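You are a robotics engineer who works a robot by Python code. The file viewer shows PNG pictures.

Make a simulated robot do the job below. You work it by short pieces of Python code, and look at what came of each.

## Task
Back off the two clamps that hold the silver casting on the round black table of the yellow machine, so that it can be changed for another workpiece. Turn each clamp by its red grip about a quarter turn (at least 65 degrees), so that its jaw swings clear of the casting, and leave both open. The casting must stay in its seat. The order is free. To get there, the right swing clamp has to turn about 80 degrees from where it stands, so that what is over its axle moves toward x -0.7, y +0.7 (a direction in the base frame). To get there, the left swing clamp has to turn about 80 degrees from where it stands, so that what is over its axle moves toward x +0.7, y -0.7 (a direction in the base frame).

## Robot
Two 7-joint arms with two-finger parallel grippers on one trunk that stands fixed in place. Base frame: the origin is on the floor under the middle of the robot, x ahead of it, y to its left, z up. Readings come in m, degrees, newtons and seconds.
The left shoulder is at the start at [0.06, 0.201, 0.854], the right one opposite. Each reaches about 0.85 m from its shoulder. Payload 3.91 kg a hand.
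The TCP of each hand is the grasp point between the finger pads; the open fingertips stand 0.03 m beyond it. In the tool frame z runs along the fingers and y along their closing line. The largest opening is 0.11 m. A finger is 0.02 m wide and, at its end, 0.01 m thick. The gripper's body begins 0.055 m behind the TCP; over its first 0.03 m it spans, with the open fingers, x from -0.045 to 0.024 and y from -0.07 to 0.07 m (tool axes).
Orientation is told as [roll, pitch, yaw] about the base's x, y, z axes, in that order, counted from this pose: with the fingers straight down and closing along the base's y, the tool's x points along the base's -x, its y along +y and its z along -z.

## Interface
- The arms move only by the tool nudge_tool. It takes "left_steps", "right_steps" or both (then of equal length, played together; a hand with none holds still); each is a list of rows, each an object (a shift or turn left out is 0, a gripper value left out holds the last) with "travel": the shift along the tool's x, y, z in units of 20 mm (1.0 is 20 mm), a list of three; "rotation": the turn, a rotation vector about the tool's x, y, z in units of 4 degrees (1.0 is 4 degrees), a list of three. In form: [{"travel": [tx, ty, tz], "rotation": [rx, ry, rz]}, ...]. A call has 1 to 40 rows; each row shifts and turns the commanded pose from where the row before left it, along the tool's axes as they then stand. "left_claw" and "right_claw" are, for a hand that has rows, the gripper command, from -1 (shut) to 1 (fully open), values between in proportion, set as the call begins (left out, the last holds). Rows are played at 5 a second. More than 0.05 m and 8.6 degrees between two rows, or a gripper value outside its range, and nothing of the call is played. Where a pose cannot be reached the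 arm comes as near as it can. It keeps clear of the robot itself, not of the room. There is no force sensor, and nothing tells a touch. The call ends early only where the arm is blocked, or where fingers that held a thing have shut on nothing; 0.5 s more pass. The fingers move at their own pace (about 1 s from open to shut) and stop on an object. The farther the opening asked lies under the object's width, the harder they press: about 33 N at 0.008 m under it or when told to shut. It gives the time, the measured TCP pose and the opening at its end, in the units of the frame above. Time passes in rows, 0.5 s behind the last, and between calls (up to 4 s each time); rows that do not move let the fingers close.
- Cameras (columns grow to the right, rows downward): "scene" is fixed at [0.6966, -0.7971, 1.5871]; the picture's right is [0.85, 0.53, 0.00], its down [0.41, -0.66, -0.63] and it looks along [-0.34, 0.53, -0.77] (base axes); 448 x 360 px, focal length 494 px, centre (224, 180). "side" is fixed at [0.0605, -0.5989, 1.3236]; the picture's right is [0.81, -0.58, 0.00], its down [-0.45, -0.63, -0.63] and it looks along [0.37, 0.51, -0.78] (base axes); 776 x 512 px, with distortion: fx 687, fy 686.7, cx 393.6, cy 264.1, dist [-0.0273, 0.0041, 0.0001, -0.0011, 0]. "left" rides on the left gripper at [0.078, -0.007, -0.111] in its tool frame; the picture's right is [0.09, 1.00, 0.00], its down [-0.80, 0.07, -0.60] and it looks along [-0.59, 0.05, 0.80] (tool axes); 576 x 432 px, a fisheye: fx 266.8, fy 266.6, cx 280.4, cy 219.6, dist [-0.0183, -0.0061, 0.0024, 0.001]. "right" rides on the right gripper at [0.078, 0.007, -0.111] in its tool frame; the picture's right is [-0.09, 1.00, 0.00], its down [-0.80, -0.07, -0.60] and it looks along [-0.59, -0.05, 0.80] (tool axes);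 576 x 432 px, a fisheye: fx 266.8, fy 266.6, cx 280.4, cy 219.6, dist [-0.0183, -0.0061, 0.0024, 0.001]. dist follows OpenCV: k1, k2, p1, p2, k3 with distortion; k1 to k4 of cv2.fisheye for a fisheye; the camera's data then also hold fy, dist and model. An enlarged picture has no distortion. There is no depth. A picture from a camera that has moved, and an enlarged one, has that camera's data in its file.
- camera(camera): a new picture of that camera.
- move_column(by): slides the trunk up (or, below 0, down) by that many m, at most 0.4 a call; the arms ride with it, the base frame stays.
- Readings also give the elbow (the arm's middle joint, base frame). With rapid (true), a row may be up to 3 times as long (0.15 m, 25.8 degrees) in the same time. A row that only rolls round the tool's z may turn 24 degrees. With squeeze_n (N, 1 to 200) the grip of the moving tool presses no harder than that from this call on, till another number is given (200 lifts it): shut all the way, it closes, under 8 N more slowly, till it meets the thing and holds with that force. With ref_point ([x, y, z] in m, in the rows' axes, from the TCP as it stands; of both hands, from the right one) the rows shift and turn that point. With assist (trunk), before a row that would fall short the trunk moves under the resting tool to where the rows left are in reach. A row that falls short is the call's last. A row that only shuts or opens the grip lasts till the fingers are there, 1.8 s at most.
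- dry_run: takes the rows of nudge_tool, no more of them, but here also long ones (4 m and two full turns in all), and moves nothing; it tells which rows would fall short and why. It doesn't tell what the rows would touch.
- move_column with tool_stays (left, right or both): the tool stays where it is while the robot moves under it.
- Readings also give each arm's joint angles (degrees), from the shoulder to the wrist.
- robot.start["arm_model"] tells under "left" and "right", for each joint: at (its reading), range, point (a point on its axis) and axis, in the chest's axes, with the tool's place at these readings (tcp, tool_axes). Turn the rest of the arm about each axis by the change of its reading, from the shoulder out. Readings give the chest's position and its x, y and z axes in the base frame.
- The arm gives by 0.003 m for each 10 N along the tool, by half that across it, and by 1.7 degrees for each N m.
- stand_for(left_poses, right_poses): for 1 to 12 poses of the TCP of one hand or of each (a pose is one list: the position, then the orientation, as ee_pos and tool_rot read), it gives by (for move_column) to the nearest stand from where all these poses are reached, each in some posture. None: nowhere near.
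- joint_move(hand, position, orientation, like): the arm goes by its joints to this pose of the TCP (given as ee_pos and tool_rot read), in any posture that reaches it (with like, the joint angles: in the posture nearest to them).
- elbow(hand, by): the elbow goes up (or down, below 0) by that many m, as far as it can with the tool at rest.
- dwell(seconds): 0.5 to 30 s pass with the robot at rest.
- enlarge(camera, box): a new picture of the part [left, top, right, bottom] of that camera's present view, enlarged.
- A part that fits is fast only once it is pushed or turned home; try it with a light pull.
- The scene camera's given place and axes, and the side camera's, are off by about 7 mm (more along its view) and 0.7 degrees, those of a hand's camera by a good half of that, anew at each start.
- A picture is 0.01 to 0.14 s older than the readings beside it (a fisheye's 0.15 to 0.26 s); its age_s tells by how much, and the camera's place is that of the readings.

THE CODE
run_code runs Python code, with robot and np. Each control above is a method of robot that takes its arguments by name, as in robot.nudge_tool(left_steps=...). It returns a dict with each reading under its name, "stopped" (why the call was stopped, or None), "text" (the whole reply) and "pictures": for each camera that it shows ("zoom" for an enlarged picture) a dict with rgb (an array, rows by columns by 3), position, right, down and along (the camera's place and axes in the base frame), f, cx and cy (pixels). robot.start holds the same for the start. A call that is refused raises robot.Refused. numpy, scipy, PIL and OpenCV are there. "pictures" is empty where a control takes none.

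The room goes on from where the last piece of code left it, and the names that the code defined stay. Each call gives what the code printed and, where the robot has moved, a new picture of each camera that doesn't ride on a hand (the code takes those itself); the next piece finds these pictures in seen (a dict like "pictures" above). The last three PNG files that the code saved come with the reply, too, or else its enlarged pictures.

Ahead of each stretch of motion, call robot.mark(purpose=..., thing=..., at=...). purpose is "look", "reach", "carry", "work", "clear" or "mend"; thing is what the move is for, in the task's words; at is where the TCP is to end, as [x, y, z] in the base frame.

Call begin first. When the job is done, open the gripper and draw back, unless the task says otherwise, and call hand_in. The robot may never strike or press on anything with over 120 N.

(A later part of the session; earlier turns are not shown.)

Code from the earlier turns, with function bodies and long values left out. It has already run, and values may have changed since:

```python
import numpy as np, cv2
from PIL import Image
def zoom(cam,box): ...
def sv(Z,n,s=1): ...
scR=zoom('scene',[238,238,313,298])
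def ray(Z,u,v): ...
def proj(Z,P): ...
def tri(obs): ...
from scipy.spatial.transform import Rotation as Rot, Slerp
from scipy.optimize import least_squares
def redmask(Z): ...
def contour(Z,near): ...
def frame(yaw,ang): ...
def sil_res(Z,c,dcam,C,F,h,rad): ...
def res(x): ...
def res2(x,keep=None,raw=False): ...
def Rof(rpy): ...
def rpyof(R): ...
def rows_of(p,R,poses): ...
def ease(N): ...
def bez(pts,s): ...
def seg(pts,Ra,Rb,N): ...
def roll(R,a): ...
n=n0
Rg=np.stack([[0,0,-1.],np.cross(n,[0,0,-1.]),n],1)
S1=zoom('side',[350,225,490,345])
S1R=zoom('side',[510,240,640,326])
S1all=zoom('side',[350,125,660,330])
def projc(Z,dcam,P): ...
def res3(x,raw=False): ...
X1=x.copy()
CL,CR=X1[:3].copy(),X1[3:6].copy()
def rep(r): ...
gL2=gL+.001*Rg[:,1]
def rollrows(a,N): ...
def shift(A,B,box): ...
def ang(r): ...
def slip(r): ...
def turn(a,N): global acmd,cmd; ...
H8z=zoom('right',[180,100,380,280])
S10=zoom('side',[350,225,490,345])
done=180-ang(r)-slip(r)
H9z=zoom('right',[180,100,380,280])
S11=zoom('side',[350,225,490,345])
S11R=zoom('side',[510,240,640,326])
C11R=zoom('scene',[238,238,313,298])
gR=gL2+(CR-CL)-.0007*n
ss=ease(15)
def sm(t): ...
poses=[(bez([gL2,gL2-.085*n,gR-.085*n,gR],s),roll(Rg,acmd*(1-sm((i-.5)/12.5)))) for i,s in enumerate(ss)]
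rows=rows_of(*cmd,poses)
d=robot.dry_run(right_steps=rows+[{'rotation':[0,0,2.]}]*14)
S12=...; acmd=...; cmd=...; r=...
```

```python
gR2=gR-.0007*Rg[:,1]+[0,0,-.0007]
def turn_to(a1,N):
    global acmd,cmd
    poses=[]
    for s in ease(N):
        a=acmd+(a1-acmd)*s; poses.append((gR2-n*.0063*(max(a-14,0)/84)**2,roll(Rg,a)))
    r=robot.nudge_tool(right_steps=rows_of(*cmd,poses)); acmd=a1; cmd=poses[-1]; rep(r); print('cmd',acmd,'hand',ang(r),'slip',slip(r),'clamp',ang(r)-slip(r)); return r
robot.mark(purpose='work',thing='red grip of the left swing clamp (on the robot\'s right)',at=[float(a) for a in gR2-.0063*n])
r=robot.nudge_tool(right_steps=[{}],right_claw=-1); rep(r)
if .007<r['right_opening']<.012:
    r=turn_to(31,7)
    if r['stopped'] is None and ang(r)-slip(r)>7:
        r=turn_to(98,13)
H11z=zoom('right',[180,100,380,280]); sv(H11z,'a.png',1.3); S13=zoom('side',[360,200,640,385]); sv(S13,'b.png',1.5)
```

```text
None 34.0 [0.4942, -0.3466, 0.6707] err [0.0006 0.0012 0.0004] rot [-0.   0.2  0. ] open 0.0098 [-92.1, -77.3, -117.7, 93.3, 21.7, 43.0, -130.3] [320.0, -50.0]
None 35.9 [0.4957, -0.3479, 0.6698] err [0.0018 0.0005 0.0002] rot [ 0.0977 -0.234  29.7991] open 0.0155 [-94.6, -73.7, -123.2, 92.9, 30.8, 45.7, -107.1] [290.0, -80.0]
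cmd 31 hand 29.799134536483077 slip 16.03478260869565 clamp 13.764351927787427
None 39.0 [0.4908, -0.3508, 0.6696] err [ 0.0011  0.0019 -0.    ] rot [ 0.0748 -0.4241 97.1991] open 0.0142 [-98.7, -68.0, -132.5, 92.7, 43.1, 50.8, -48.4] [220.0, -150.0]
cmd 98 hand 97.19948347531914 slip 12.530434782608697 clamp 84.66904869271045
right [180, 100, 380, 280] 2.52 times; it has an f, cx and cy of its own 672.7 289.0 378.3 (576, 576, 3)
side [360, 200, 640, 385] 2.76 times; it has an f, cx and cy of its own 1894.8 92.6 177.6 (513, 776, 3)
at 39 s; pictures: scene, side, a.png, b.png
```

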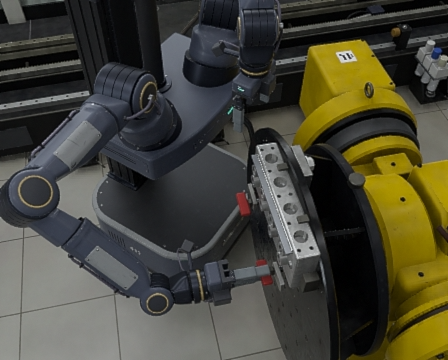

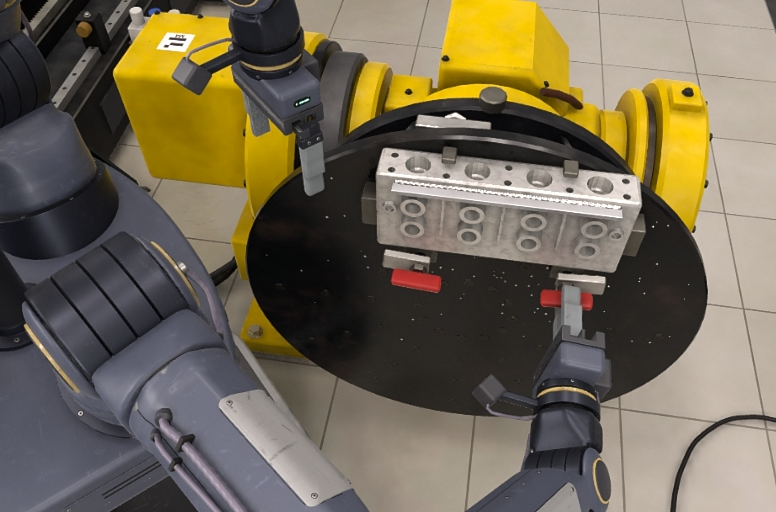

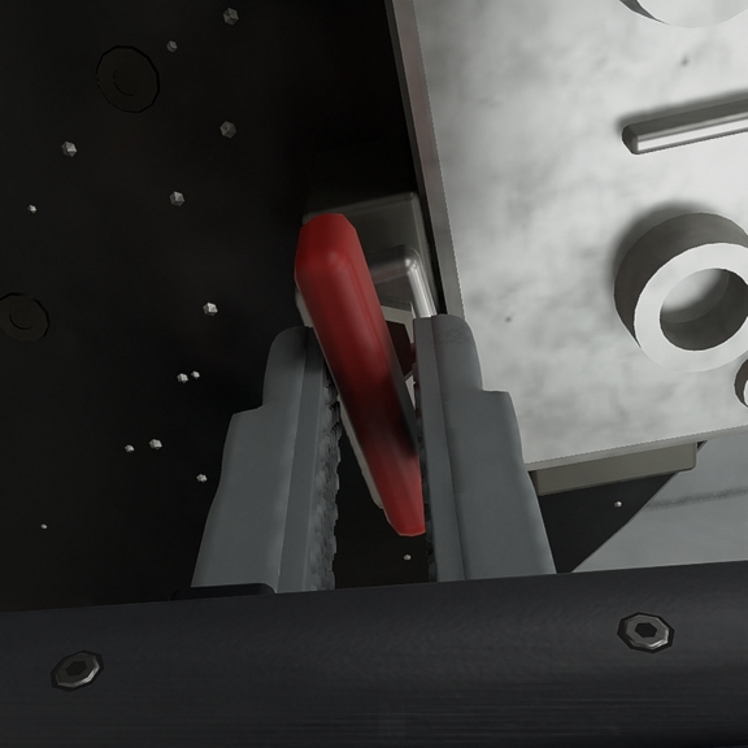

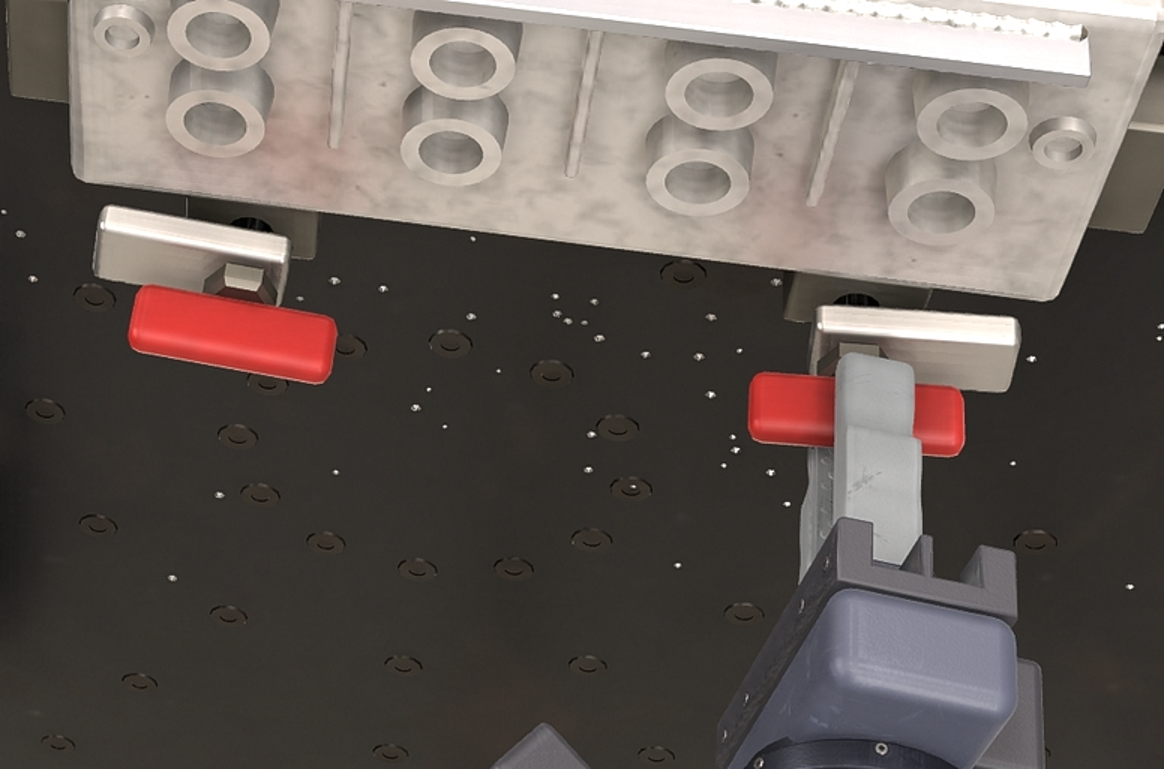

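```python
dc=X1[12:36].reshape(4,6)
def fit_angle(Z,ci,g,a0,ex=None):
    C=[CL,CR][g]-.007*n
    cs,_=cv2.findContours(cv2.morphologyEx(redmask(Z),cv2.MORPH_OPEN,np.ones((3,3))),cv2.RETR_EXTERNAL,cv2.CHAIN_APPROX_NONE)
    c=np.vstack([c[:,0] for c in cs if len(c)>40]).astype(float); uv,z=projc(Z,dc[ci],C); k=Z['f']/z[0]
    c=c[np.linalg.norm(c-uv,axis=1)<.04*k]
    if ex: c=c[np.abs(c[:,0]-uv[0,0])>ex*k]
    f=lambda x: sil_res(Z,c,dc[ci],C+x[1]*n+x[2]*Rg[:,1],frame(np.pi/4,np.radians(x[0])),X1[6:9],X1[9])*1000
    s=least_squares(f,[a0,0,0],x_scale=[1,.001,.001],loss='soft_l1',f_scale=.3); return s.x,round(s.fun.std(),2)
print('t28.5',fit_angle(S11,0,0,-84,.016)); print('t33',fit_angle(S12,0,0,-84)); print('t39',fit_angle(S13,0,0,-84),fit_angle(S13,0,1,84,.019))
r=robot.enlarge(camera='side',box=[360,200,640,385]); S14=r['pictures']['zoom']; print('now',fit_angle(S14,0,0,-84),fit_angle(S14,0,1,84,.019))
```

```text
t28.5 (array([-85.3503,   0.0013,  -0.0002]), np.float64(0.87))
t33 (array([-86.6728,   0.0013,  -0.    ]), np.float64(0.68))
t39 (array([-85.5411,   0.001 ,  -0.0001]), np.float64(0.66)) (array([85.3647,  0.0009,  0.0003]), np.float64(0.38))
now (array([-85.5271,   0.001 ,  -0.0001]), np.float64(0.67)) (array([85.3649,  0.0009,  0.0003]), np.float64(0.38))
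at 39 s; pictures: 089_zoom.png
```

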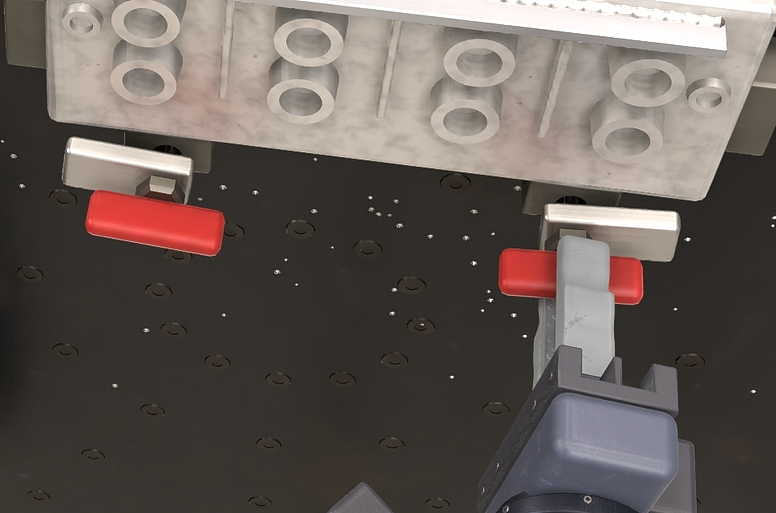

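```python
end=cmd[0]-.10*n
poses=seg([cmd[0],end],cmd[1],cmd[1],6); rows=rows_of(*cmd,poses)
d=robot.dry_run(right_steps=rows); print(d['text'])
robot.mark(purpose='clear',thing='red grip of the left swing clamp (on the robot\'s right)',at=[float(a) for a in end])
r=robot.nudge_tool(right_steps=[{}],right_claw=0.0); rep(r)
S15=zoom('side',[360,200,640,385]); print(r['clock'],fit_angle(S15,0,0,-84),fit_angle(S15,0,1,84,.02))
if r['right_opening']>.04 and 'every row is in reach' in d['text']:
    r=robot.nudge_tool(right_steps=rows,right_claw=1); cmd=poses[-1]; rep(r)
S16=zoom('side',[360,200,640,385]); print(r['clock'],fit_angle(S16,0,0,-84),fit_angle(S16,0,1,84))
S16all=zoom('side',[350,125,660,330]); sv(S16all,'a.png',1.5)
a=S1all['rgb'];b=S16all['rgb']; Image.fromarray(np.dstack([a.mean(2),b.mean(2),b.mean(2)]).astype(np.uint8)).resize((1164,770),Image.BICUBIC).save('b.png')
sv(zoom('right',[170,0,400,230]),'c.png',1.5)
```

```text
every row is in reach
None 39.9 [0.4881, -0.3524, 0.6715] err [-0.0016  0.0003  0.0019] rot [ 0.4461  0.     98.0004] open 0.0547 [-98.4, -67.4, -132.6, 93.3, 43.2, 50.7, -47.6] [220.0, -150.0]
side [360, 200, 640, 385] 2.76 times; it has an f, cx and cy of its own 1894.8 92.6 177.6 (513, 776, 3)
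39.9 (array([-85.423 ,   0.001 ,  -0.0001]), np.float64(0.65)) (array([86.8866,  0.0007,  0.0008]), np.float64(1.75))
None 41.6 [0.4186, -0.4218, 0.671] err [-0.0003  0.0016  0.0014] rot [ 0.0743 -0.0856 98.1   ] open 0.1098 [-86.1, -66.2, -129.8, 90.3, 32.4, 61.9, -40.1] [220.0, -150.0]
side [360, 200, 640, 385] 2.76 times; it has an f, cx and cy of its own 1894.8 92.6 177.6 (513, 776, 3)
41.6 (array([-85.395 ,   0.001 ,  -0.0001]), np.float64(0.67)) (array([86.895 ,  0.0007,  0.0003]), np.float64(0.67))
side [350, 125, 660, 330] 2.49 times; it has an f, cx and cy of its own 1709.0 108.6 348.1 (513, 776, 3)
right [170, 0, 400, 230] 1.67 times; it has an f, cx and cy of its own 446.1 273.6 556.1 (576, 576, 3)
at 42 s; pictures: scene, side, a.png, b.png, c.png
```

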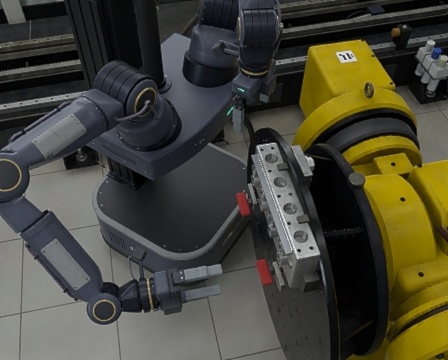

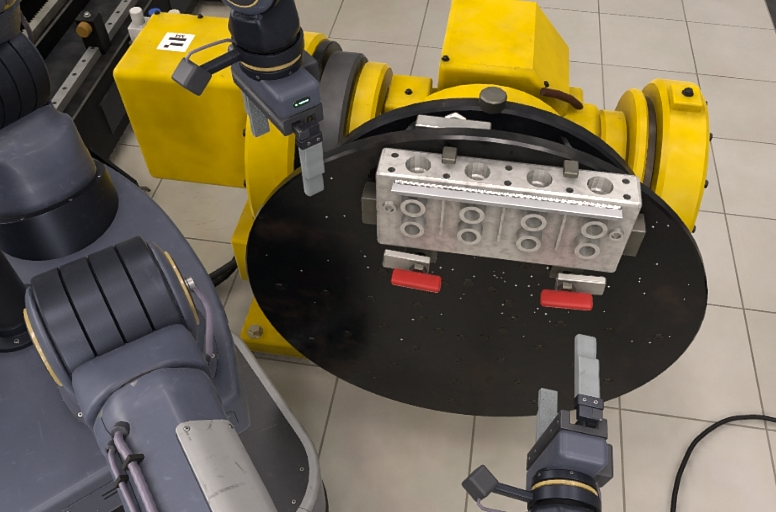

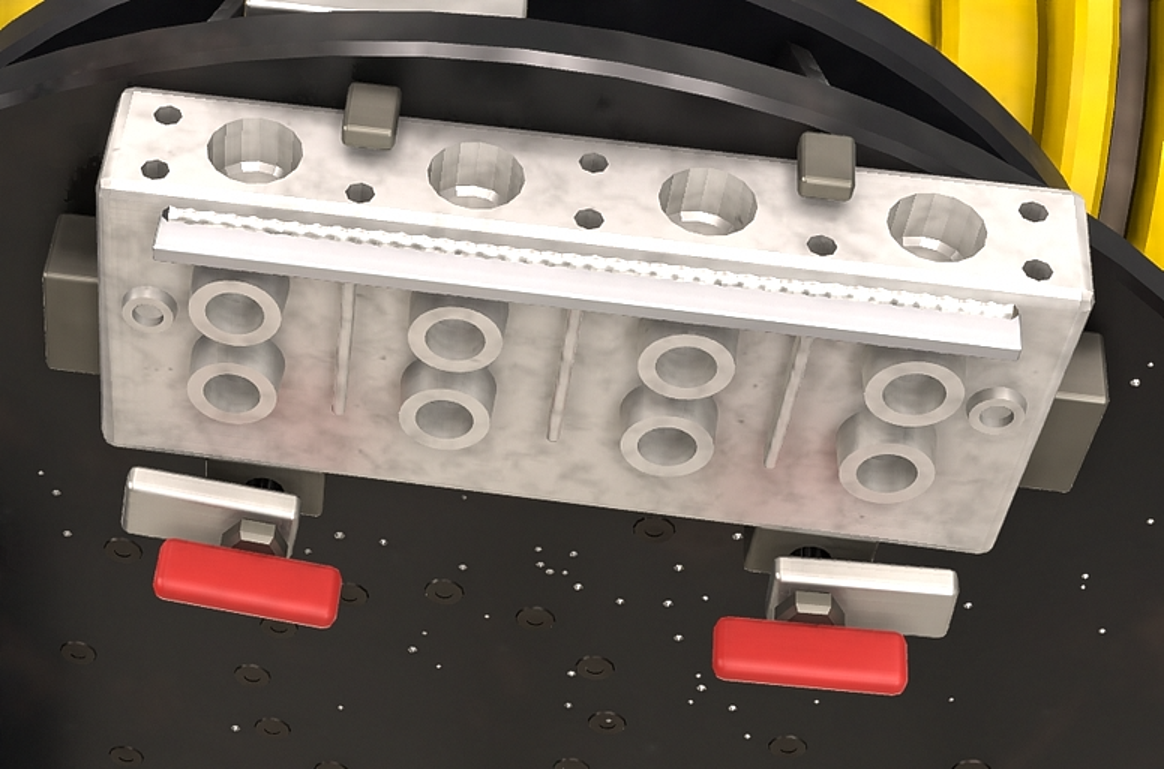

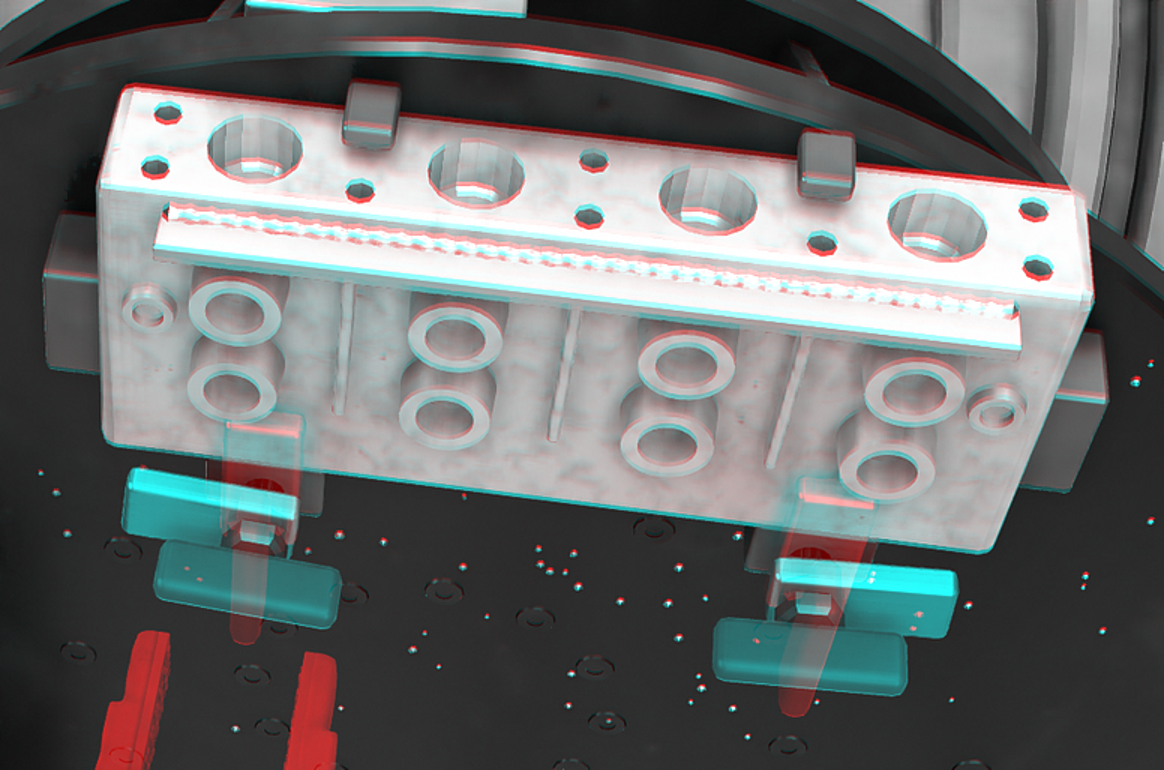

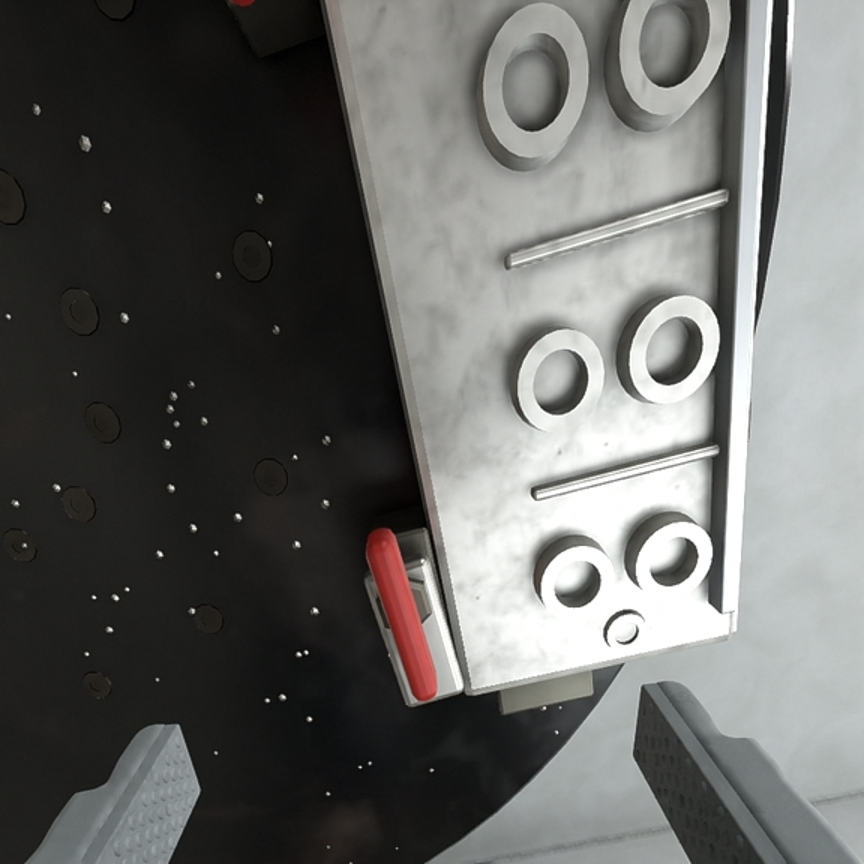

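Request:
hand_in()

```text
Handed in.
```

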